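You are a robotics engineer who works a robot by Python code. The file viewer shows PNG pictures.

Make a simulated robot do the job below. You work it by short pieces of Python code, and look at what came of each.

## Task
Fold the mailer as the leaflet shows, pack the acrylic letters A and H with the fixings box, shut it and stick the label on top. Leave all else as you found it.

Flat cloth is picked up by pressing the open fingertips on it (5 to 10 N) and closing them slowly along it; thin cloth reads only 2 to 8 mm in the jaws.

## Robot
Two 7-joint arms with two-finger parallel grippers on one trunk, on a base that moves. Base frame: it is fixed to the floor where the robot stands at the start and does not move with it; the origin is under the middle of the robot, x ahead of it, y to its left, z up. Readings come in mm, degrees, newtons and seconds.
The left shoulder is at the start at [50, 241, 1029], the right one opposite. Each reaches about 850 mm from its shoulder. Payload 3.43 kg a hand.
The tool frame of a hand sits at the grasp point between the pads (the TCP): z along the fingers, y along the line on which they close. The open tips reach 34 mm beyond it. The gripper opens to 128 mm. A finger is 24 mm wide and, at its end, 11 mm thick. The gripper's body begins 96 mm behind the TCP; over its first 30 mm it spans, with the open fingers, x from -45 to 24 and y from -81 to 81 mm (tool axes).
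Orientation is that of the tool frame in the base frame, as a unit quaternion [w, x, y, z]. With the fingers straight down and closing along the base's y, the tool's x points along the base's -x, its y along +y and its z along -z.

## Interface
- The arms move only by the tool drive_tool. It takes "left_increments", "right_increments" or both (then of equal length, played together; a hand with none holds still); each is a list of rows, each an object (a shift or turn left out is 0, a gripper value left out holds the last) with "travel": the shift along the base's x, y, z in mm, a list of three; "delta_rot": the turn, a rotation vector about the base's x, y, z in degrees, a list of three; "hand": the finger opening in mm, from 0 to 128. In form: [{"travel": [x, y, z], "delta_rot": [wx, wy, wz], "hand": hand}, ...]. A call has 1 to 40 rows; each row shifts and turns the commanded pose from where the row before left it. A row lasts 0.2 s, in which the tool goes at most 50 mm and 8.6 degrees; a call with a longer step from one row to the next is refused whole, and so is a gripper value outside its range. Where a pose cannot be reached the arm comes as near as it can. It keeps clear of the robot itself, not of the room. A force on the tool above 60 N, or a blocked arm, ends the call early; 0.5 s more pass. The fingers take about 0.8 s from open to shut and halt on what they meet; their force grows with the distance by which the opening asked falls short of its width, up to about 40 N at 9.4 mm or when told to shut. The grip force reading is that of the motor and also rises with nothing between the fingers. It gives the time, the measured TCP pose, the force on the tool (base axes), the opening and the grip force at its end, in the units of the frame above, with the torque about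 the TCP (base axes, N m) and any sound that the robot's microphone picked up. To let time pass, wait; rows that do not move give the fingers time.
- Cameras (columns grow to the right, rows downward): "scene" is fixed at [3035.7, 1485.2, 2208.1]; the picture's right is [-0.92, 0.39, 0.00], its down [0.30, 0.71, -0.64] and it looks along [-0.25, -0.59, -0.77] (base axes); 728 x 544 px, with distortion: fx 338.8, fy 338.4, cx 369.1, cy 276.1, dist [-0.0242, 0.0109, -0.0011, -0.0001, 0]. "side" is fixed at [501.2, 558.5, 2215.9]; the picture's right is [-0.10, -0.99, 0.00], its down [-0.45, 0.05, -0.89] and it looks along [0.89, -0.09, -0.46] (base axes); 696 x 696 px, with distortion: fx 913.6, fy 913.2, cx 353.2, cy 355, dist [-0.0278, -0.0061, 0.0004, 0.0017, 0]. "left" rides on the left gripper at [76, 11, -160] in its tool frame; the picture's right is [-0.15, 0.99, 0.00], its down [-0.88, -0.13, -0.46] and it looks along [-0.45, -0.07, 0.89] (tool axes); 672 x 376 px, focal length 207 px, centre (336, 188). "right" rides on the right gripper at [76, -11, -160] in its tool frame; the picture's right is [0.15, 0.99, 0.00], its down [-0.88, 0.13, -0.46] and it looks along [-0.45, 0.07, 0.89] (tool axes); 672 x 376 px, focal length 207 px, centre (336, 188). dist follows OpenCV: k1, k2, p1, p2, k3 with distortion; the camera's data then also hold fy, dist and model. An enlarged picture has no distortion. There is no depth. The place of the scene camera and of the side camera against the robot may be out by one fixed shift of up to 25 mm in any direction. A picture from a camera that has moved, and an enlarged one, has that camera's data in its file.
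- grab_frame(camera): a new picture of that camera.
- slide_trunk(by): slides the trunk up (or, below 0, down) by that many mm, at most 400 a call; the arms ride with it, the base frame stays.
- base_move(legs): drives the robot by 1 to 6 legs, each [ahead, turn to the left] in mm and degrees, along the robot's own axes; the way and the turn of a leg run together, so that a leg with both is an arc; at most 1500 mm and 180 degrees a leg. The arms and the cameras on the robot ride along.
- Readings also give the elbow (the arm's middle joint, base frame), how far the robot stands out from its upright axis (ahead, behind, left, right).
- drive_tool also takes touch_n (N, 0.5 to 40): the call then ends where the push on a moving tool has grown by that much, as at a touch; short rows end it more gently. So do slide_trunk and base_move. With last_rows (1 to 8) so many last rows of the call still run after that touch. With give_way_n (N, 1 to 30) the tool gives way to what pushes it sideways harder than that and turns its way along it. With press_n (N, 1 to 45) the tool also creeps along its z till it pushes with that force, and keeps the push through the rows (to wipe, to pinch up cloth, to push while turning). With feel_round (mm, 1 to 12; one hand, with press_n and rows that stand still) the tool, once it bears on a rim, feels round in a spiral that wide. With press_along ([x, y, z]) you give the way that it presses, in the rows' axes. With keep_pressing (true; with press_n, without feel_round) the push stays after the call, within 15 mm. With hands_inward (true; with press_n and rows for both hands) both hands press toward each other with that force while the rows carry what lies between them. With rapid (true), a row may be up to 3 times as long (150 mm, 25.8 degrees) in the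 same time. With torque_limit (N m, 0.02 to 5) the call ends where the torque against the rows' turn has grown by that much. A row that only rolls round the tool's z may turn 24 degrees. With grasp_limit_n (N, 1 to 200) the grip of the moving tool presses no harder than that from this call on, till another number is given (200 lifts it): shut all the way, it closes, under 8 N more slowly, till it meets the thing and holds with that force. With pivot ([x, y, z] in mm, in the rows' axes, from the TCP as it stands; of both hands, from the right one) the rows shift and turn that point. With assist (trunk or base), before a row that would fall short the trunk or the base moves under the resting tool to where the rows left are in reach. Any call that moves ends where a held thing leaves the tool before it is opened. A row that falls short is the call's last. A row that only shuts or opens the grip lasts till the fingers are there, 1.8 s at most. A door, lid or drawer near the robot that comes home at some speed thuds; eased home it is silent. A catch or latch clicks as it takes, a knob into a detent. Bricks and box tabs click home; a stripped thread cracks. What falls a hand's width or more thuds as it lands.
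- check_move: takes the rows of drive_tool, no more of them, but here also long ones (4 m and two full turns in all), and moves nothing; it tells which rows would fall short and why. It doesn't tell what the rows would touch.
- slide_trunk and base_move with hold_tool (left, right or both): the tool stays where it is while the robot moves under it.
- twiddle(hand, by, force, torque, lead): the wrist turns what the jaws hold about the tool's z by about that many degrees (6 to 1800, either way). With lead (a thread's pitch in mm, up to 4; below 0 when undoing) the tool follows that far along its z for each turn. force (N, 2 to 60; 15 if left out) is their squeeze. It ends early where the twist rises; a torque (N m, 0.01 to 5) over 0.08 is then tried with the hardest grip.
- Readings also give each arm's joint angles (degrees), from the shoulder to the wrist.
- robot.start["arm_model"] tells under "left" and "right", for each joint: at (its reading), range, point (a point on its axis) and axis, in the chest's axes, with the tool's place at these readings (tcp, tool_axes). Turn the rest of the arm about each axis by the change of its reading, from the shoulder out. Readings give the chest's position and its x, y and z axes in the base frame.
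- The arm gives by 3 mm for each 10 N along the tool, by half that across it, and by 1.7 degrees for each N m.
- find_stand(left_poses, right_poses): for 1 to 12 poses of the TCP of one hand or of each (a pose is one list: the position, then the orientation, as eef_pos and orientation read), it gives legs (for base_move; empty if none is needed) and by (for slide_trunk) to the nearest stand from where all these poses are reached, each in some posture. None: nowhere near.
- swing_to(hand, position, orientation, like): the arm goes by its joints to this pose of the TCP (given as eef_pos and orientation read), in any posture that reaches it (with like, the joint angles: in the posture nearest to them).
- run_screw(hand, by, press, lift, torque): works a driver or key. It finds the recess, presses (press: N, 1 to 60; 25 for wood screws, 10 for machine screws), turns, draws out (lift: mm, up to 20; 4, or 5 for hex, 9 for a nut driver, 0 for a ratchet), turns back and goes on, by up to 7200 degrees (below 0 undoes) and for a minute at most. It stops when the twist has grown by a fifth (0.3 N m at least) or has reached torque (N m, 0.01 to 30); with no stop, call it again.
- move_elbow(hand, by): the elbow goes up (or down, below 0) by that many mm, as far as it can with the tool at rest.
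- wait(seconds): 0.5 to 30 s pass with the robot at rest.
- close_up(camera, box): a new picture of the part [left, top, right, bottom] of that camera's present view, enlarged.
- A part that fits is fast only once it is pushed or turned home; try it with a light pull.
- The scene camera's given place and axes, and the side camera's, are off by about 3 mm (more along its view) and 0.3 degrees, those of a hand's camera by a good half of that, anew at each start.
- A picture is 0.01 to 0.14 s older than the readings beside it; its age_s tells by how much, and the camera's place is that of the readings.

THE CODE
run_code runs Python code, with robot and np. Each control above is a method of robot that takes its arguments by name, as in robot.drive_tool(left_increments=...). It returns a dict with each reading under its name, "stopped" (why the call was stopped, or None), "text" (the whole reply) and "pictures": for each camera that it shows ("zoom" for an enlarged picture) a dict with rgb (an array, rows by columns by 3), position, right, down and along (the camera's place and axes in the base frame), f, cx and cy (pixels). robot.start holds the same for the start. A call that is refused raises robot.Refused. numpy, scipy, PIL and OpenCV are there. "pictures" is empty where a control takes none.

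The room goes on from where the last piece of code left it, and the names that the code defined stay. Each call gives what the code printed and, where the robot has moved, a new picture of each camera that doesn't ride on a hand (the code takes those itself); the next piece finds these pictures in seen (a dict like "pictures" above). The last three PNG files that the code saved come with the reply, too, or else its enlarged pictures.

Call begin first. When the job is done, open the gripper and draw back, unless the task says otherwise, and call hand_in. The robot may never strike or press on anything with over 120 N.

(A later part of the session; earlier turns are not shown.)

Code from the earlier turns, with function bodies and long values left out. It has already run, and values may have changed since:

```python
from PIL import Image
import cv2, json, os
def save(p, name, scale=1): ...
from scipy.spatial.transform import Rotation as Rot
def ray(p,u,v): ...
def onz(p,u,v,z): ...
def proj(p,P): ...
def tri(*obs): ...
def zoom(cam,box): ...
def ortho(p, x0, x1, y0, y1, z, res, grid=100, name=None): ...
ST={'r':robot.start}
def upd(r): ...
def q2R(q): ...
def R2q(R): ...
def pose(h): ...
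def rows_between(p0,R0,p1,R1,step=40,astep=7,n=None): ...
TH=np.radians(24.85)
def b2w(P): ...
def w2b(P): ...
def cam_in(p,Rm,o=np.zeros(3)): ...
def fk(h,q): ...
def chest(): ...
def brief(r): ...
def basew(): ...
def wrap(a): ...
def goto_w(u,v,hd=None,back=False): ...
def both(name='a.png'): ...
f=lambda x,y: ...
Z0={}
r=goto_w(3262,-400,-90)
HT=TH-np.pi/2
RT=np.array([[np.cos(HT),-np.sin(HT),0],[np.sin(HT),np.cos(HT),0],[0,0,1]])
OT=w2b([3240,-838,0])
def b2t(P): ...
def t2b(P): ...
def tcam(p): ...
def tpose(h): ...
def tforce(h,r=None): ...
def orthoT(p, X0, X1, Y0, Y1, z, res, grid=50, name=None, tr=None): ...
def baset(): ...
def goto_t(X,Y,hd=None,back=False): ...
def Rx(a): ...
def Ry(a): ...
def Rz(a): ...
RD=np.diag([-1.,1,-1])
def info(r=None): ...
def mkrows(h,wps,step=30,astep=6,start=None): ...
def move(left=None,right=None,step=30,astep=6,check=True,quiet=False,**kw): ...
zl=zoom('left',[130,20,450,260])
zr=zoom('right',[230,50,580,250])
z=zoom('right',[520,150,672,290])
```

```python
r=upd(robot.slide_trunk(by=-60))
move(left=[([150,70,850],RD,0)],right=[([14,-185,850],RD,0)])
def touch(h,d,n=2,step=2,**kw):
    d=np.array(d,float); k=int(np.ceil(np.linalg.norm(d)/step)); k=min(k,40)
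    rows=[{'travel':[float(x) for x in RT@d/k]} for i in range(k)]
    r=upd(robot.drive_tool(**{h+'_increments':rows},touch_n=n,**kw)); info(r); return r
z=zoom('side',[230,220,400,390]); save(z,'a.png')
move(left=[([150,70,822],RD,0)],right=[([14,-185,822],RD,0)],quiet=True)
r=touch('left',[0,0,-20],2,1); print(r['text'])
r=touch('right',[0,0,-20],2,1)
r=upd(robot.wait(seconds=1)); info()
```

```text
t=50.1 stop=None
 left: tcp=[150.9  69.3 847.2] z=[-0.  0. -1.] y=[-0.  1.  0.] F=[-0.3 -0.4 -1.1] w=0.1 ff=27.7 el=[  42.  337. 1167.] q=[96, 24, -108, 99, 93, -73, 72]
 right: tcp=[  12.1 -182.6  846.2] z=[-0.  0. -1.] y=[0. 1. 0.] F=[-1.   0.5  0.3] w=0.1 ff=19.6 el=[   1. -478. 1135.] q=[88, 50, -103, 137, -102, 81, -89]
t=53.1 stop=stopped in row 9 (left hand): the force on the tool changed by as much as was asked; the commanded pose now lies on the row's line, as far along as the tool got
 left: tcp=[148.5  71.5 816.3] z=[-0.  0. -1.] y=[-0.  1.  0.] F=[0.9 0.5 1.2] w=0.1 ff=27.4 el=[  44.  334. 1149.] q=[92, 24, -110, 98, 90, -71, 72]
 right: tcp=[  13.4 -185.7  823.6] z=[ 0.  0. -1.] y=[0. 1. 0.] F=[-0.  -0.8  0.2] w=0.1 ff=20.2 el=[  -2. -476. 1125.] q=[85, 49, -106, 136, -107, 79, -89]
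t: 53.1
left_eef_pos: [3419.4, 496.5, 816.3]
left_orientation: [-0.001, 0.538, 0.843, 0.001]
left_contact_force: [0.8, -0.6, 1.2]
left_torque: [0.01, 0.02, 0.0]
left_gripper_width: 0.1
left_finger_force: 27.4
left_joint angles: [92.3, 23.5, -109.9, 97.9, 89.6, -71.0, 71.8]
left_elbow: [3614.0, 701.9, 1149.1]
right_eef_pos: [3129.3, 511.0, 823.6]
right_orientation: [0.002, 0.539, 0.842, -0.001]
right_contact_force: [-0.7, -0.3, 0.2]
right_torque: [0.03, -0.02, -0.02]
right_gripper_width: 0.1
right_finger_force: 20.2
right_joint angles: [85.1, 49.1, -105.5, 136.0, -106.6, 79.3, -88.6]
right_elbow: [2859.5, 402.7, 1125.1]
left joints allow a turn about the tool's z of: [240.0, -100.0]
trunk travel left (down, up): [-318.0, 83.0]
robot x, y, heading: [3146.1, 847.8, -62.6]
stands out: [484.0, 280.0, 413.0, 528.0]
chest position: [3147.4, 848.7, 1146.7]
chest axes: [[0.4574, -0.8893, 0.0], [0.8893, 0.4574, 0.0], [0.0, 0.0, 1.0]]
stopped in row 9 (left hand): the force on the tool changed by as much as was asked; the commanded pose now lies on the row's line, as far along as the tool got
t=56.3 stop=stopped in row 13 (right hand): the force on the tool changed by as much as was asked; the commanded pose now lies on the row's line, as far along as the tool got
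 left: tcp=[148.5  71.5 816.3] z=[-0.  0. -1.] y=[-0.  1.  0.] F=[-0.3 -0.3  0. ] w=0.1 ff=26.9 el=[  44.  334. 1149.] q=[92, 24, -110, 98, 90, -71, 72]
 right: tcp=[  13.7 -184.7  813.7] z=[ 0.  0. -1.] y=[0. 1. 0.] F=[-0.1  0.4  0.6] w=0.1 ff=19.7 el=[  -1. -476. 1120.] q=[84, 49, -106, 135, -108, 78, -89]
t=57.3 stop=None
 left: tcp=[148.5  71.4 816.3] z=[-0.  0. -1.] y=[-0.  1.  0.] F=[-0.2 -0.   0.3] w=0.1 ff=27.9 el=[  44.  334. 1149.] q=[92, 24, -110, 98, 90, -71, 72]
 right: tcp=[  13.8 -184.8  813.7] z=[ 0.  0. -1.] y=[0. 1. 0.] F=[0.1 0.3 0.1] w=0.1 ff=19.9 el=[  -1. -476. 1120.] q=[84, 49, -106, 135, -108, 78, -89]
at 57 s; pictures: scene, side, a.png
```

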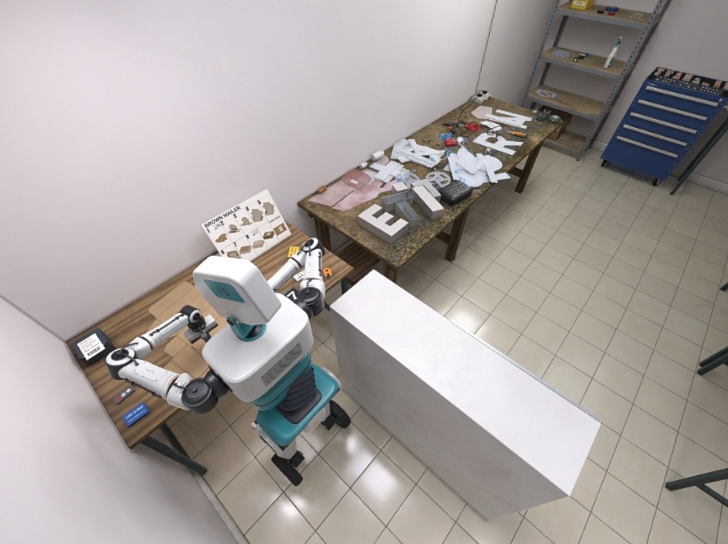

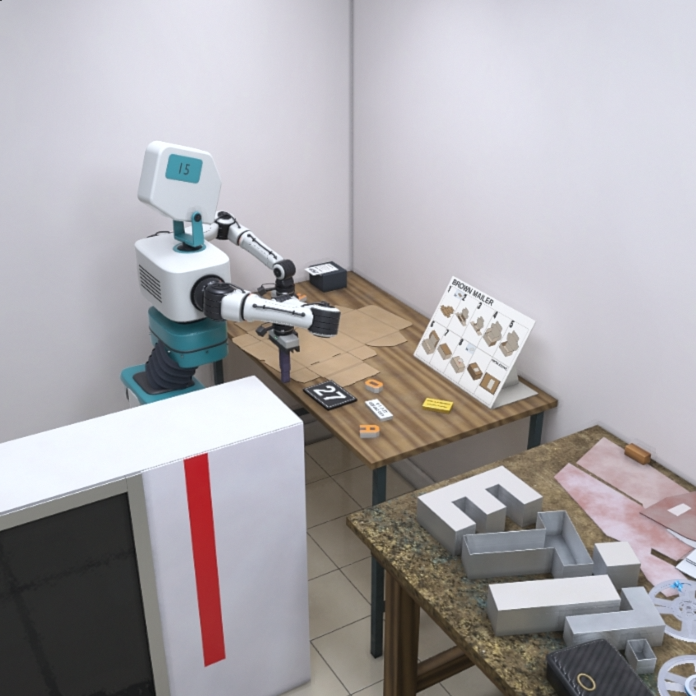

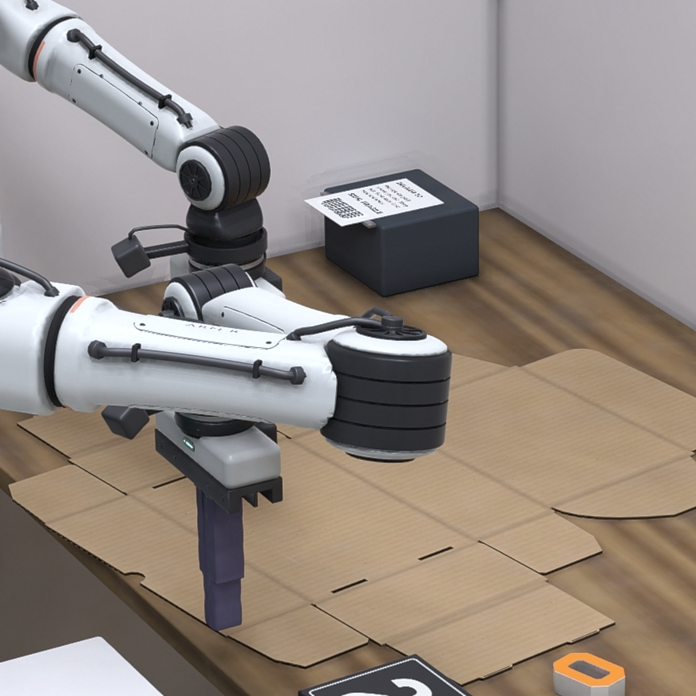

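```python
import time
ZT=779.7
def zflip(cam,box,name,scale=1):
    z=zoom(cam,box); im=Image.fromarray(z['rgb'][::-1,::-1] if cam in('left','right') else z['rgb'])
    if scale!=1: im=im.resize((int(im.width*scale),int(im.height*scale)),Image.LANCZOS)
    im.save(name); return z
L,Rg=both('a.png')
zflip('side',[300,290,420,370],'b.png',1.5)
zflip('side',[290,340,390,400],'c.png',1.5)
```

```text
at 57 s; pictures: a.png, b.png, c.png
```

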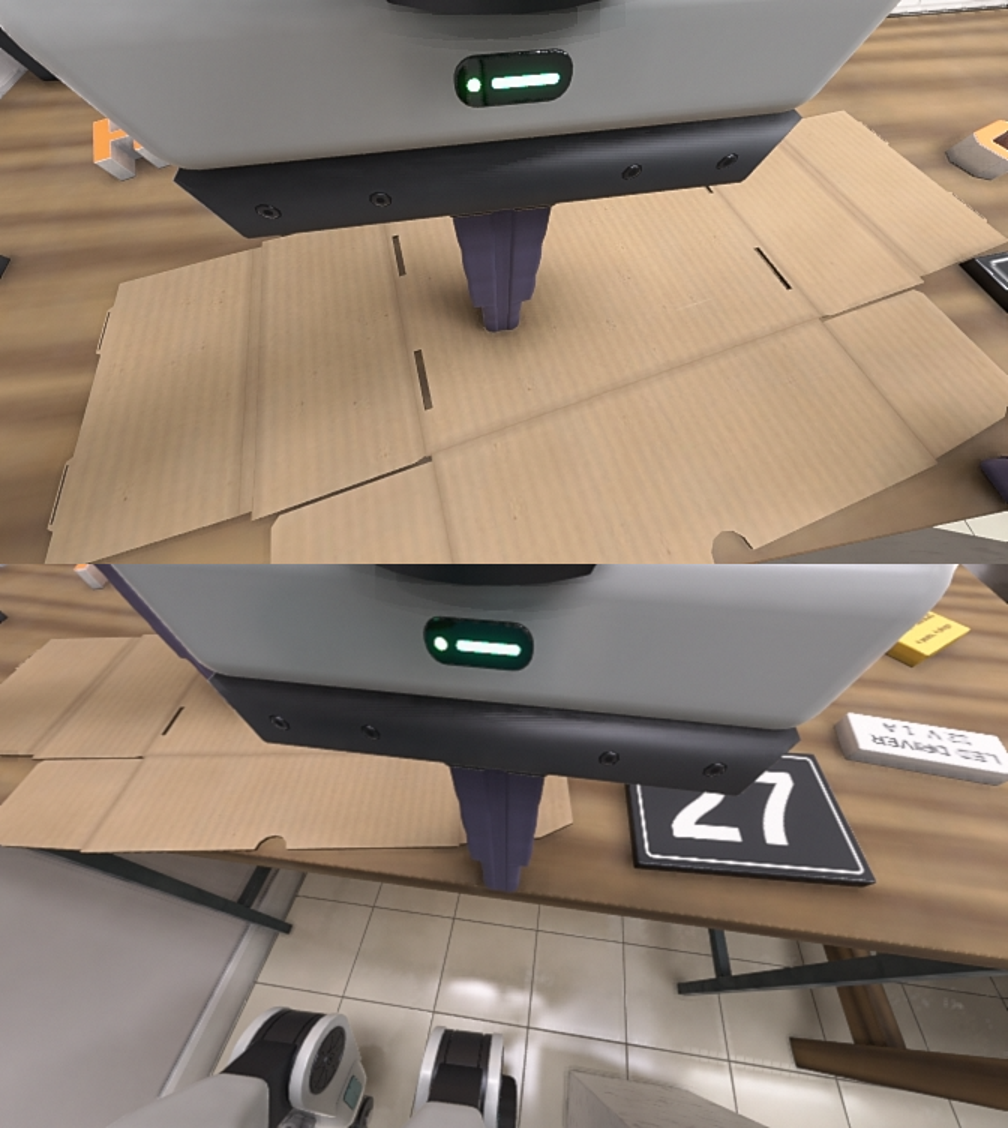

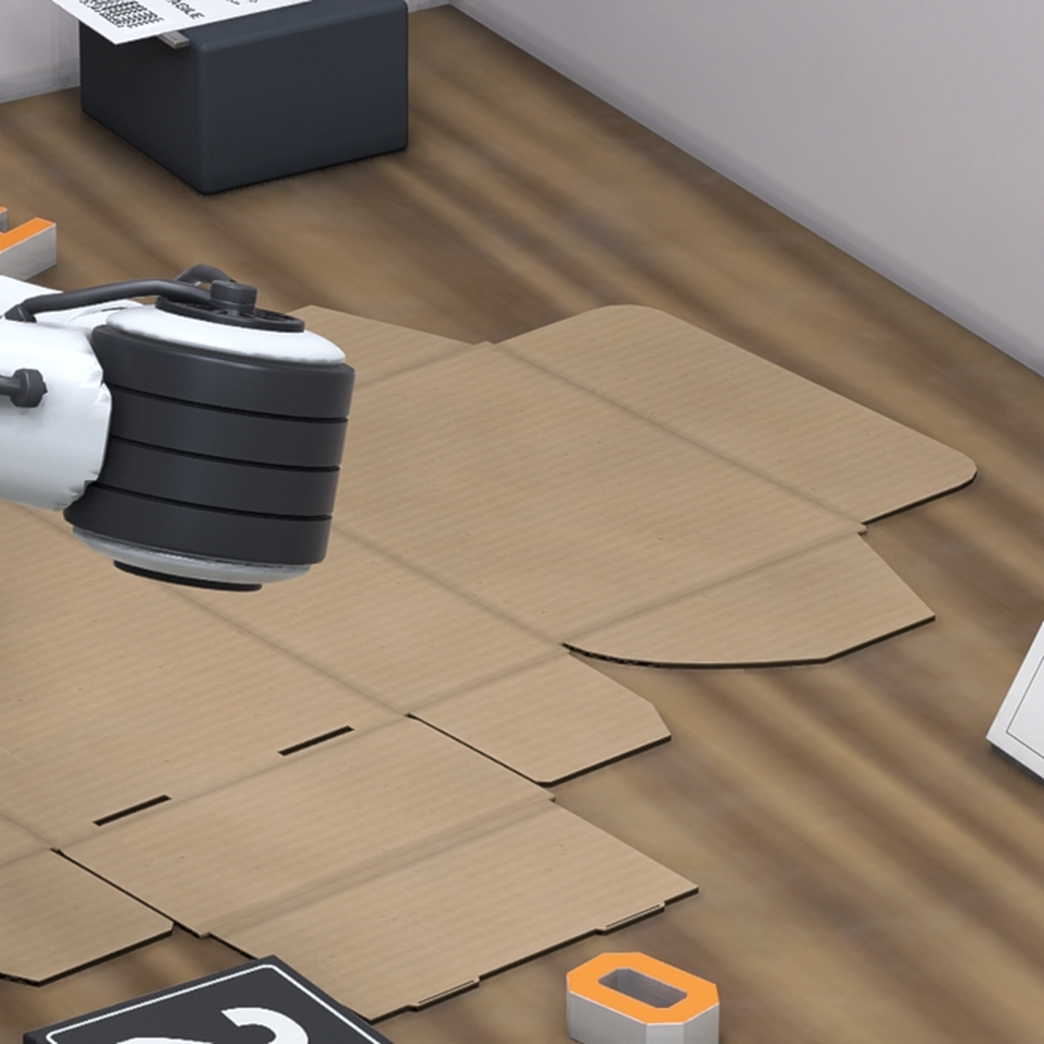

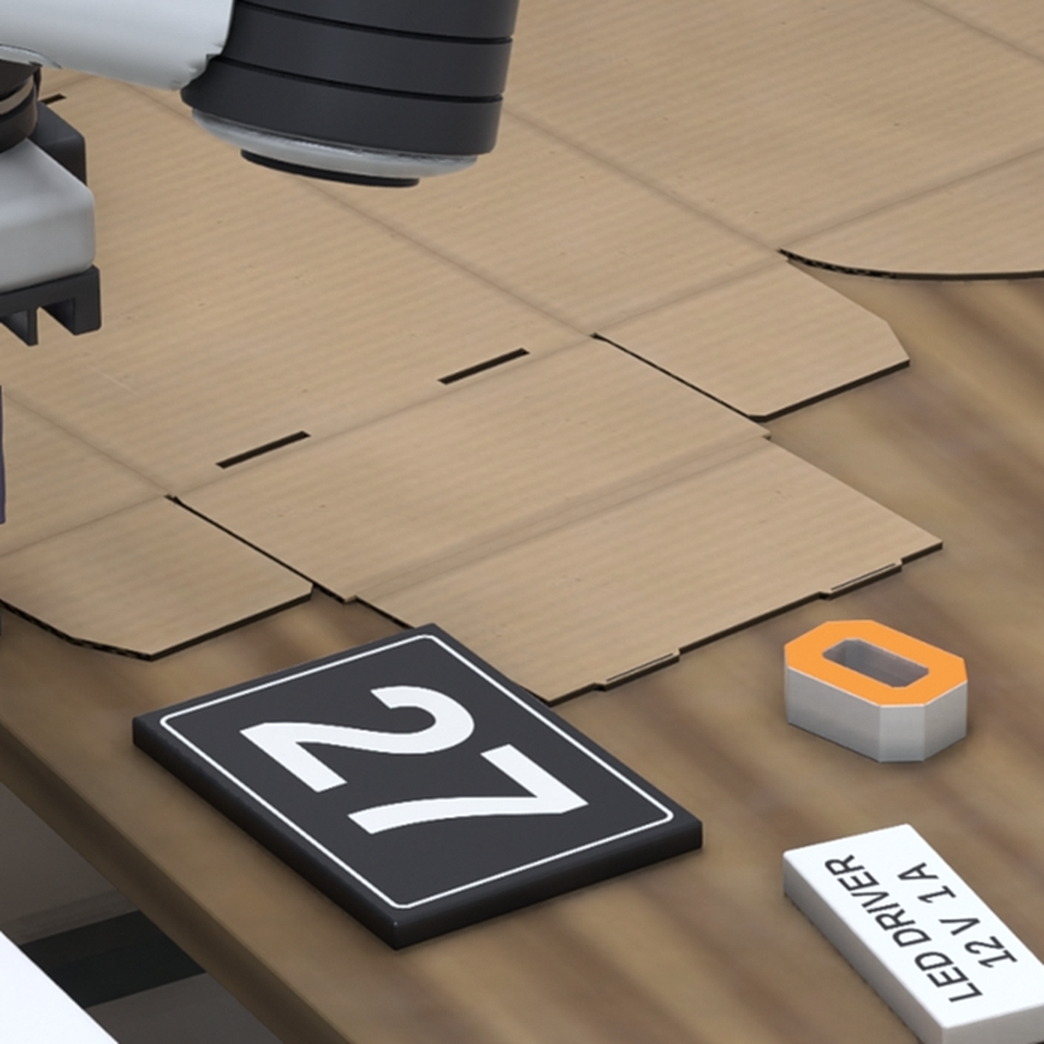

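```python
def rest(s=0.5): return upd(robot.wait(seconds=s))
move(left=[([190,110,980],RD,128)],right=[([190,-110,980],RD,128)],quiet=True); rest(); info()
BF={'o':np.array([180.,7,0]),'a':9.0}
def bcam(p): return cam_in(tcam(p),Rz(BF['a']),BF['o'])
def B(x,y,z): return BF['o']+Rz(BF['a'])@np.array([x,y,0.])+np.array([0,0,ZT+z])
def toB(P): return (np.array(P)-BF['o']-np.array([0,0,ZT]))@Rz(BF['a'])
zl=zoom('left',[150,20,470,230]); zr=zoom('right',[200,20,520,230])
orthoT(zl,-200,200,-340,340,782.3,0.5,50,'a.png',bcam); orthoT(zr,-200,200,-340,340,782.3,0.5,50,'b.png',bcam)
orthoT(Z0['sc_blank'],-200,450,-340,340,778,0.5,50,'c.png',bcam);
```

```text
t=60.0 stop=None
 left: tcp=[190.5 109.6 982. ] z=[-0. -0. -1.] y=[-0.  1. -0.] F=[ 0.2 -1.  -0.5] w=127.6 ff=0.0 el=[  23.  354. 1221.] q=[107, 28, -100, 91, 105, -88, 59]
 right: tcp=[ 189.5 -112.1  980.4] z=[ 0. -0. -1.] y=[-0.  1. -0.] F=[ 0.  -0.9  0.2] w=127.9 ff=0.1 el=[  57. -379. 1192.] q=[100, 28, -91, 93, -81, 94, -112]
at 60 s; pictures: scene, side, a.png, b.png, c.png
```

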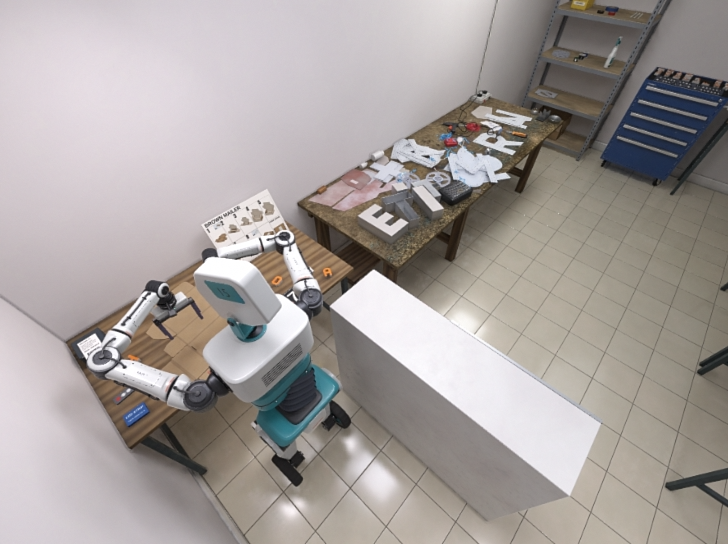

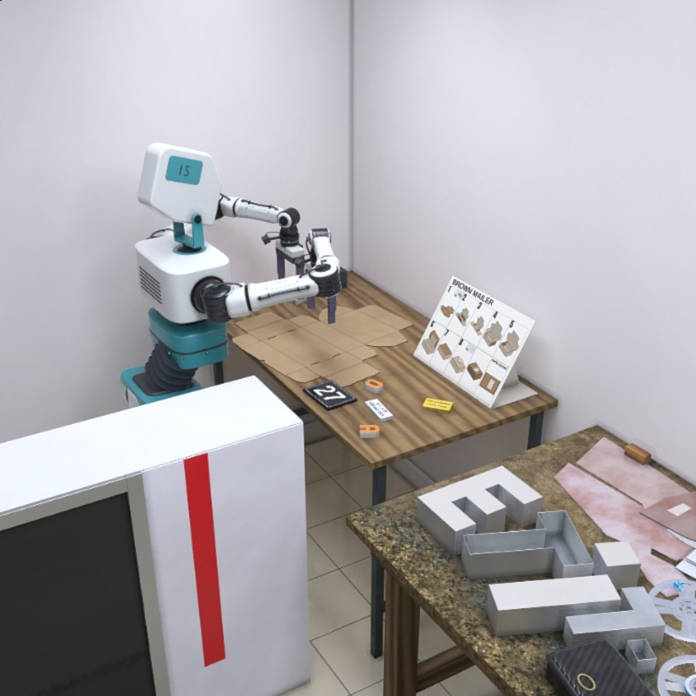

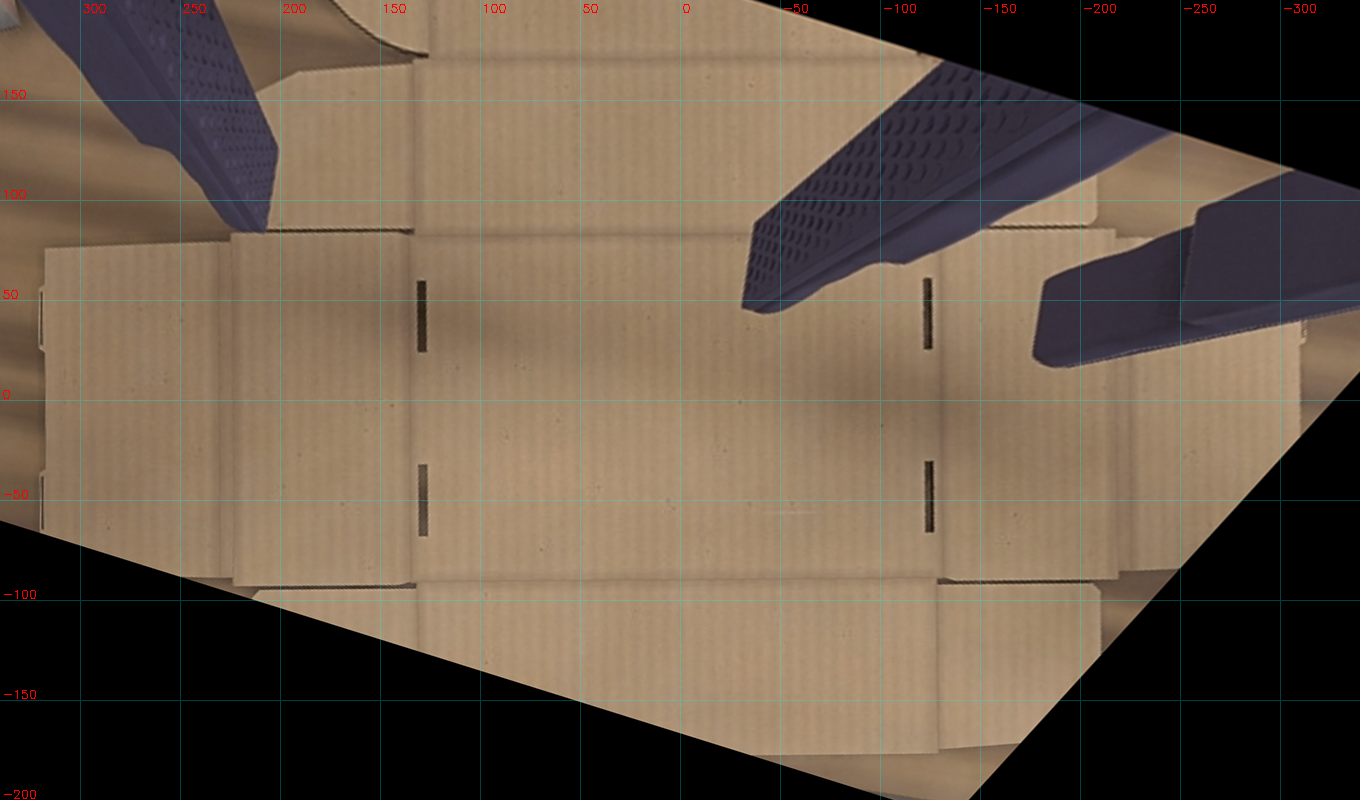

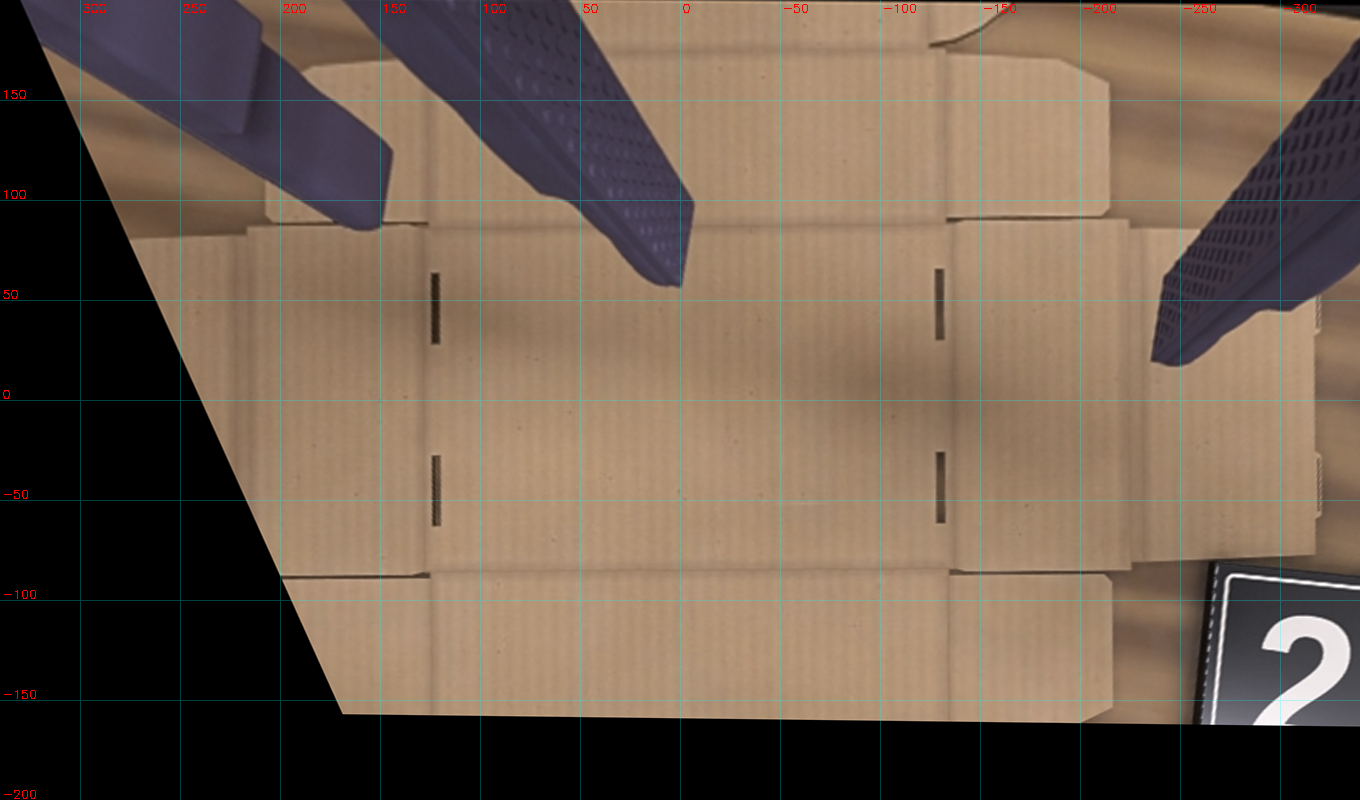

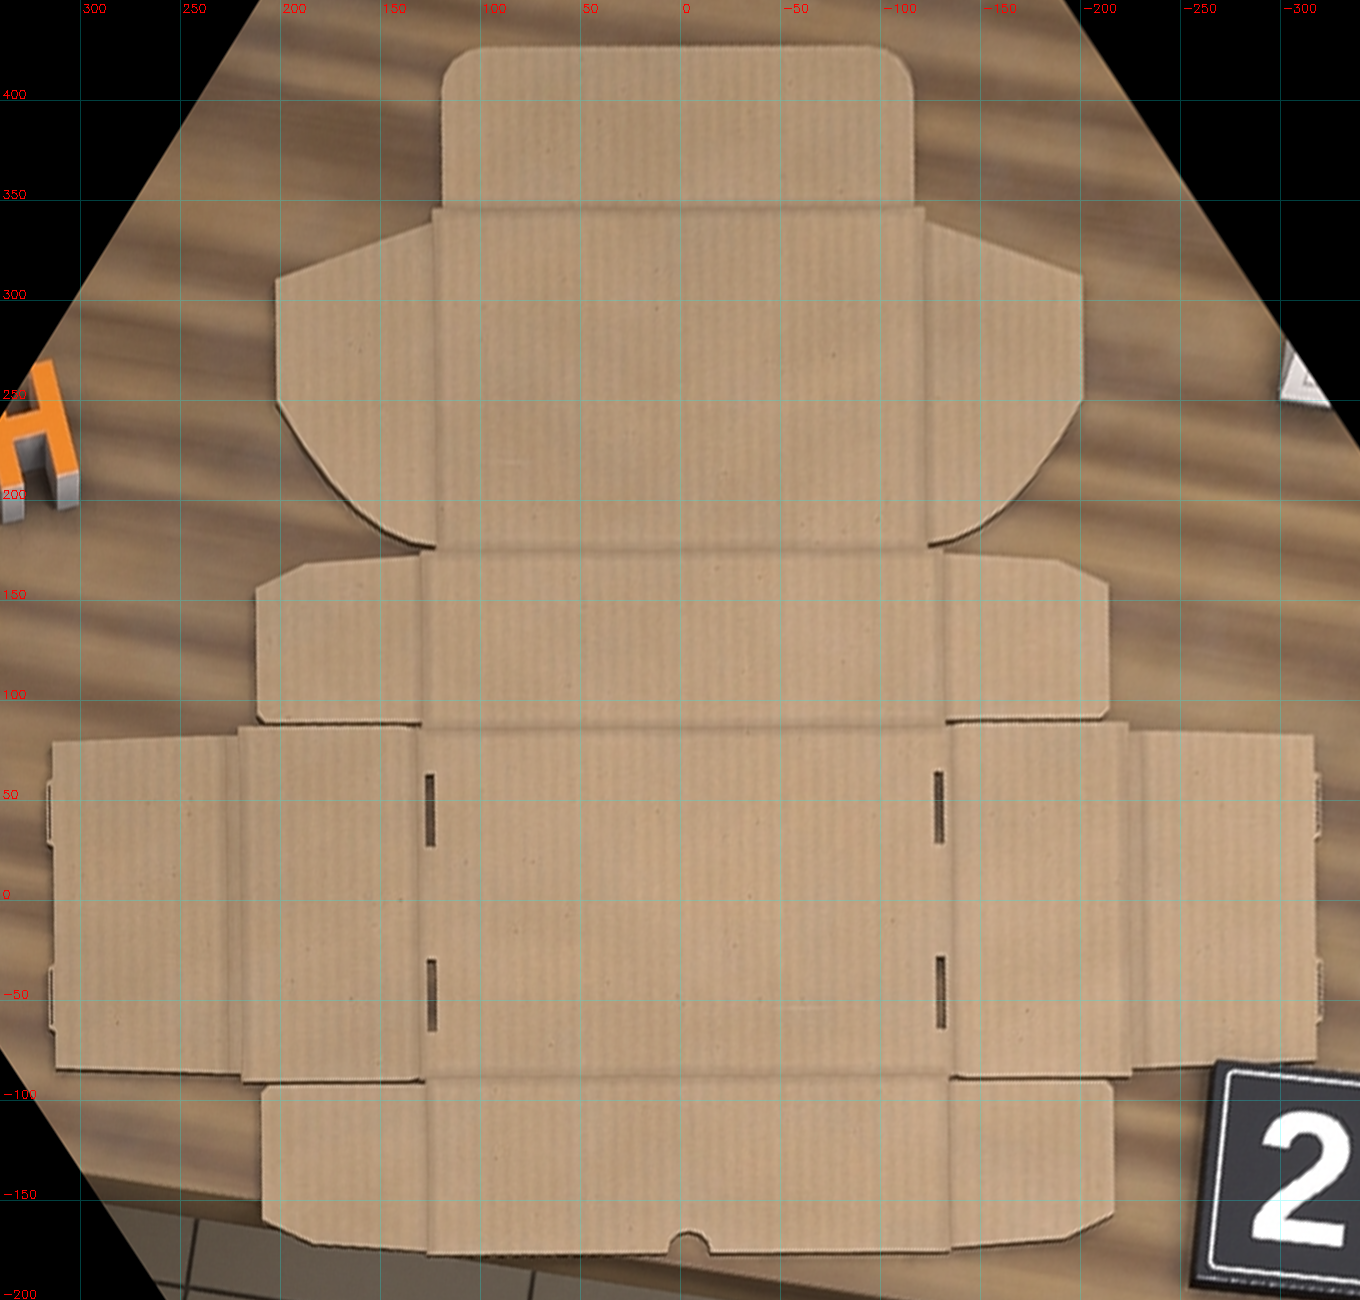

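```python
SL=[(46,126.3),(-46,126.3),(46,-126.3),(-46,-126.3)]
OBS=[]
def slot_obs(h):
    g=robot.grab_frame(camera=h)['pictures'][h]; out=[]
    for i,(x,y) in enumerate(SL):
        P=B(x-1,y-1,2.6); uv=proj(tcam(g),P)[0]
        if not(25<uv[0]<647 and 20<uv[1]<200): continue
        z=zoom(h,[uv[0]-30,uv[1]-20,uv[0]+30,uv[1]+20])
        im=orthoT(z,x-32,x+32,y-14,y+14,782.3,0.2,0,None,bcam).astype(float)
        gr=im[...,0]; med=np.median(gr)
        if np.median(im[...,0]-im[...,2])<25 or (im.sum(2)==0).mean()>0.15: continue
        m=((gr<med*0.72)&(im.sum(2)>0)).astype(np.uint8)
        n,lab,st,cen=cv2.connectedComponentsWithStats(m)
        best=[k for k in range(1,n) if 2500<st[k,4]<5500 and 160<st[k,3]<195 and st[k,2]<40]
        if len(best)!=1: continue
        k=best[0]; cx,cy=cen[k]; Pb=B(x+32-cy*0.2,y+14-cx*0.2,2.6)
        o=np.array(tcam(z)['position']); p,R=tpose(h)
        OBS.append(dict(h=h,i=i,o=o,d=(Pb-o)/np.linalg.norm(Pb-o),p=p,R=R)); out.append((i,toB(Pb)[:2].round(1).tolist()))
    print(h,out)
t0=time.time()
slot_obs('left'); slot_obs('right'); print(time.time()-t0)
for pl,Rl,pr,Rr in [([200,130,900],RD,[220,-130,900],RD),([220,130,1050],RD,[240,-130,1050],RD),([200,130,960],Rz(-50)@RD,[230,-130,960],Rz(50)@RD),([190,140,960],Rz(40)@RD,[210,-140,960],Rz(-40)@RD),([100,130,960],Ry(-25)@RD,[100,-130,960],Ry(-25)@RD),([190,130,900],Rz(-90)@RD,[210,-130,900],Rz(90)@RD)]:
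    move(left=[(pl,Rl)],right=[(pr,Rr)],quiet=True); rest(); slot_obs('left'); slot_obs('right'); print(b2t(ST['r']['left_elbow']))
print(time.time()-t0)
```

```text
left [(0, [42.5, 129.6]), (1, [-49.5, 128.9]), (2, [43.9, -123.6]), (3, [-47.6, -124.4])]
right [(0, [46.4, 123.0]), (1, [-45.0, 122.5]), (2, [48.4, -129.2]), (3, [-43.0, -129.8])]
5.253830909729004
left [(0, [43.6, 128.7]), (2, [45.5, -124.2]), (3, [-46.0, -125.0])]
right [(2, [49.3, -127.1])]
[  21.96  369.18 1184.2 ]
left [(0, [44.6, 129.7]), (1, [-47.5, 129.0]), (2, [46.4, -123.0]), (3, [-45.1, -123.7])]
right [(0, [46.3, 124.9]), (1, [-45.6, 124.5]), (2, [47.7, -128.1]), (3, [-43.9, -128.7])]
[  17.03  347.11 1241.3 ]
left [(0, [46.5, 127.4]), (1, [-45.5, 126.6])]
right [(2, [47.9, -127.4]), (3, [-43.6, -128.0])]
[  18.13  365.44 1195.6 ]
left [(0, [42.3, 127.1]), (1, [-50.0, 126.5])]
right [(2, [48.9, -129.5]), (3, [-42.9, -130.3])]
[   6.7   378.12 1210.9 ]
left [(0, [43.7, 129.6]), (1, [-48.1, 128.6]), (2, [45.9, -122.8]), (3, [-45.6, -123.8])]
right [(0, [47.4, 124.2]), (1, [-44.2, 123.7]), (2, [50.0, -128.8]), (3, [-41.9, -129.3])]
[ -31.51  421.71 1227.8 ]
CHECK: right hand would fall short: row 12, 13, 14, 15, 16 (row 12: joint 7 at its end (1 is at the shoulder); short by 4.0 mm and 3.0 degrees; another posture of the arm reaches the last pose; with assist the robot looks for a place from which the rows are in reach)
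Traceback (most recent call last):
  File "code16", line 24, in <module>
    move(left=[(pl,Rl)],right=[(pr,Rr)],quiet=True); rest(); slot_obs('left'); slot_obs('right'); print(b2t(ST['r']['left_elbow']))
    ~~~~^^^^^^^^^^^^^^^^^^^^^^^^^^^^^^^^^^^^^^^^^^^
  File "code11", line 36, in move
    if not t.startswith('every row is in reach'): print('CHECK:',t); raise RuntimeError('not in reach')
                                                                     ^^^^^^^^^^^^^^^^^^^^^^^^^^^^^^^^^^
RuntimeError: not in reach
at 73 s; pictures: scene, side, 135_zoom.png, 136_zoom.png, 137_zoom.png
```

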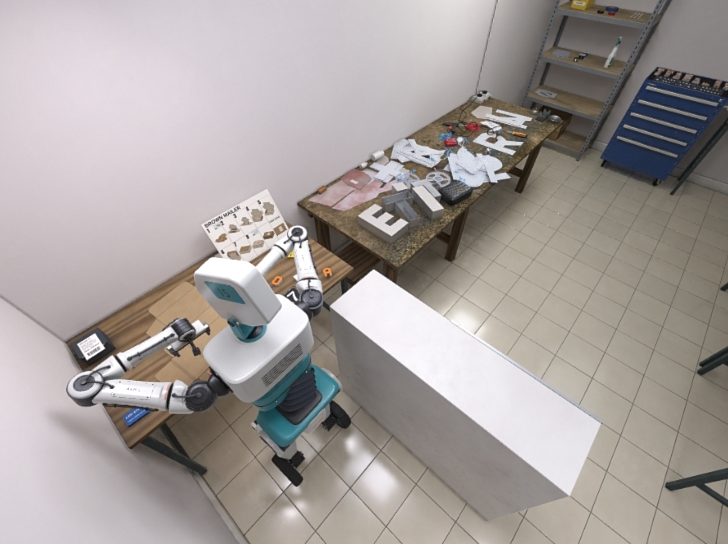

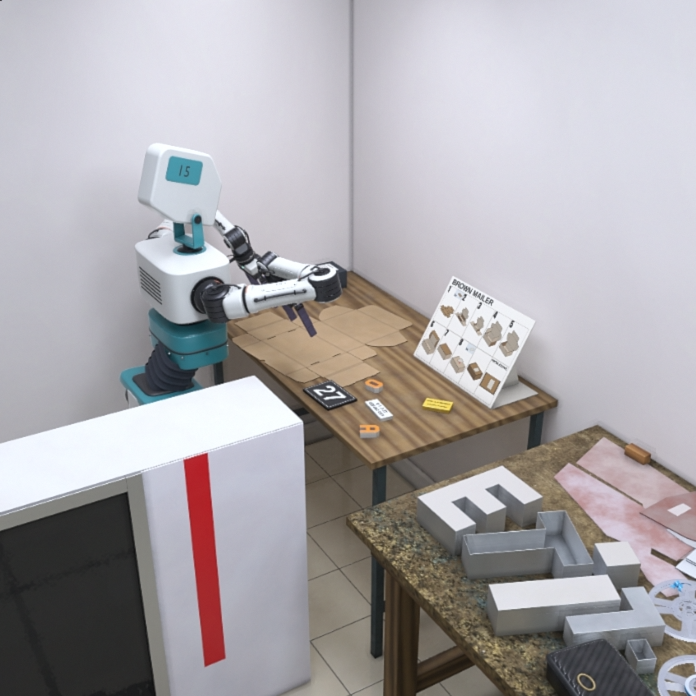

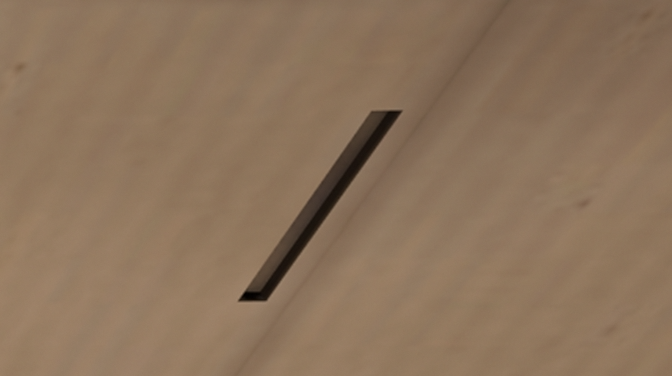

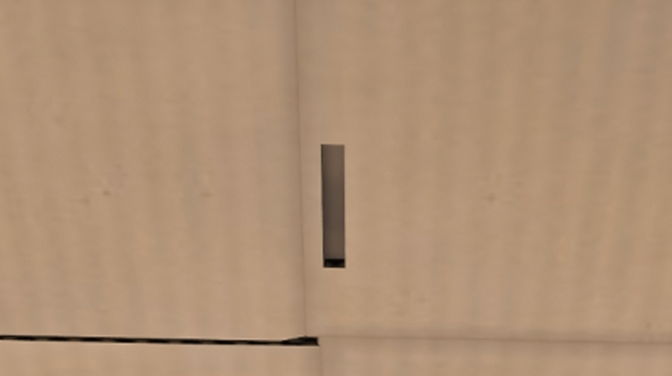

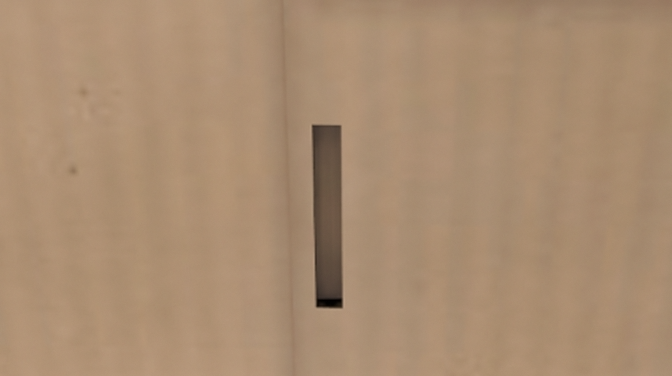

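```python
from scipy.optimize import least_squares
def res(x):
    out=[]; ox,oy,a,sx,sy=x[12:17]
    for ob in OBS:
        c=x[:6] if ob['h']=='left' else x[6:12]; R=ob['R']
        o=ob['o']+R@c[:3]; d=Rot.from_rotvec(R@c[3:],degrees=True).apply(ob['d'])
        s=np.sign(SL[ob['i']]); P=np.array([ox,oy,782.3])+Rz(a)@np.array([s[0]*sx,s[1]*sy,0])
        Q=o+d*(782.3-o[2])/d[2]; out+=list((Q-P)[:2]/0.6)
    out+=list(x[:3]/2)+list(x[3:6]/0.25)+list(x[6:9]/2)+list(x[9:12]/0.25)
    return np.array(out)
s=least_squares(res,np.r_[np.zeros(12),180,7,9,46,126.3]); print(s.x, np.std(s.fun[:-12])*0.6)
CAL={'left':s.x[:6],'right':s.x[6:12]}
BF['o']=np.array([s.x[12],s.x[13],0]); BF['a']=s.x[14]
def fixcam(p,h):
    if h not in CAL: return p
    _,R=pose(h); c=CAL[h]; q=dict(p); q['position']=np.array(p['position'])+R@c[:3]; D=Rot.from_rotvec(R@c[3:],degrees=True)
    for k in('right','down','along'): q[k]=D.apply(np.array(p[k],float))
    return q
def zoom(cam,box): return fixcam(robot.close_up(camera=cam,box=[int(b) for b in box])['pictures']['zoom'],cam)
def grab(cam): return fixcam(robot.grab_frame(camera=cam)['pictures'][cam],cam)
# leaflet, rectified from the scene and side pictures
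zs=zoom('side',[410,270,545,410])
move(left=[([150,130,980],RD)],right=[([150,-230,980],Rz(-20)@Ry(-50)@RD)],quiet=True); rest(); info()
g=grab('right'); Image.fromarray(g['rgb'][::-1,::-1]).resize((1344,752)).save('a.png')
```

```text
[ -1.66  -1.2    0.7    0.43   0.07  -0.1    3.34  -1.31  -0.74  -0.12
  -0.22  -0.17 180.01   4.89   9.62  45.96 126.74] 0.6170551098202659
t=75.1 stop=None
 left: tcp=[148.2 129.7 980.3] z=[ 0. -0. -1.] y=[-0.  1. -0.] F=[-0.1 -0.   0.4] w=127.6 ff=0.0 el=[  -5.  391. 1229.] q=[111, 36, -102, 104, 106, -86, 63]
 right: tcp=[ 151.  -229.3  978.9] z=[ 0.72 -0.26 -0.65] y=[0.34 0.94 0.  ] F=[-0.2 -0.6 -0.3] w=127.9 ff=0.0 el=[  11. -460. 1196.] q=[105, 45, -107, 144, -132, 103, -61]
at 75 s; pictures: scene, side, a.png
```

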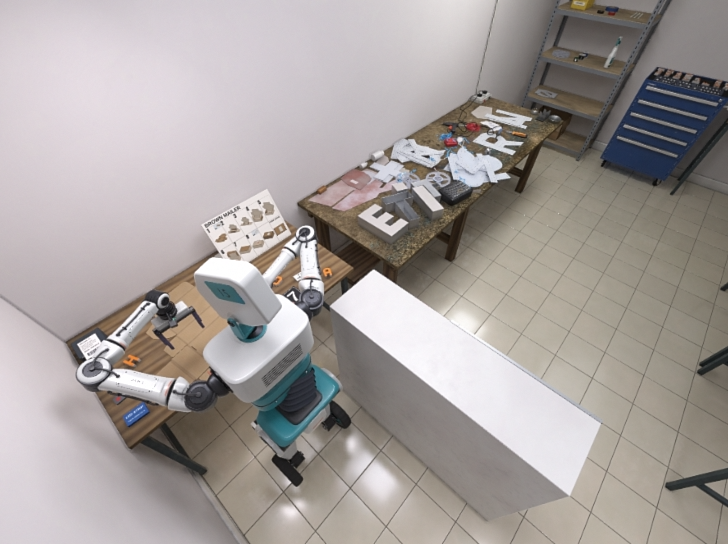

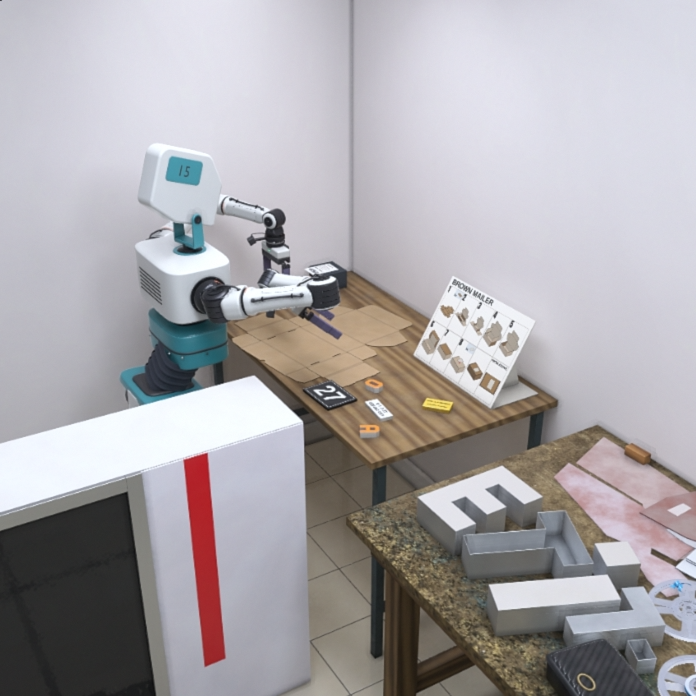

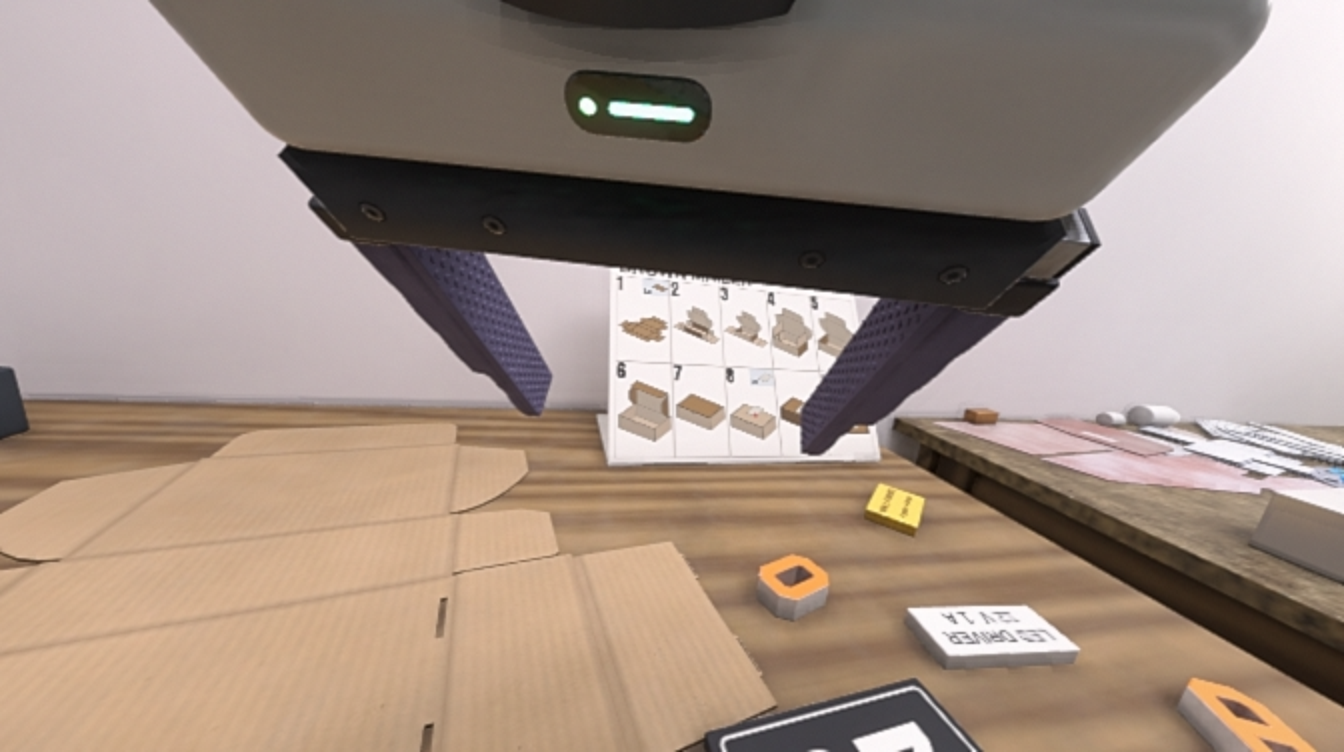

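```python
zs=zoom('side',[410,270,545,410])
# corners in this zoom (from the earlier one, box 405..545): recompute by eye through homography
k=696/140
src=np.float32([[236-2.5*k,30],[651-2.5*k,254],[424-2.5*k,688],[42-2.5*k,427]])
H=cv2.getPerspectiveTransform(src,np.float32([[0,0],[1400,0],[1400,990],[0,990]]))
Image.fromarray(cv2.warpPerspective(zs['rgb'],H,(1400,990),flags=cv2.INTER_CUBIC)).save('a.png')
z=zoom('side',[465,350,515,400]); save(z,'b.png')
```

```text
at 75 s; pictures: a.png, b.png
```

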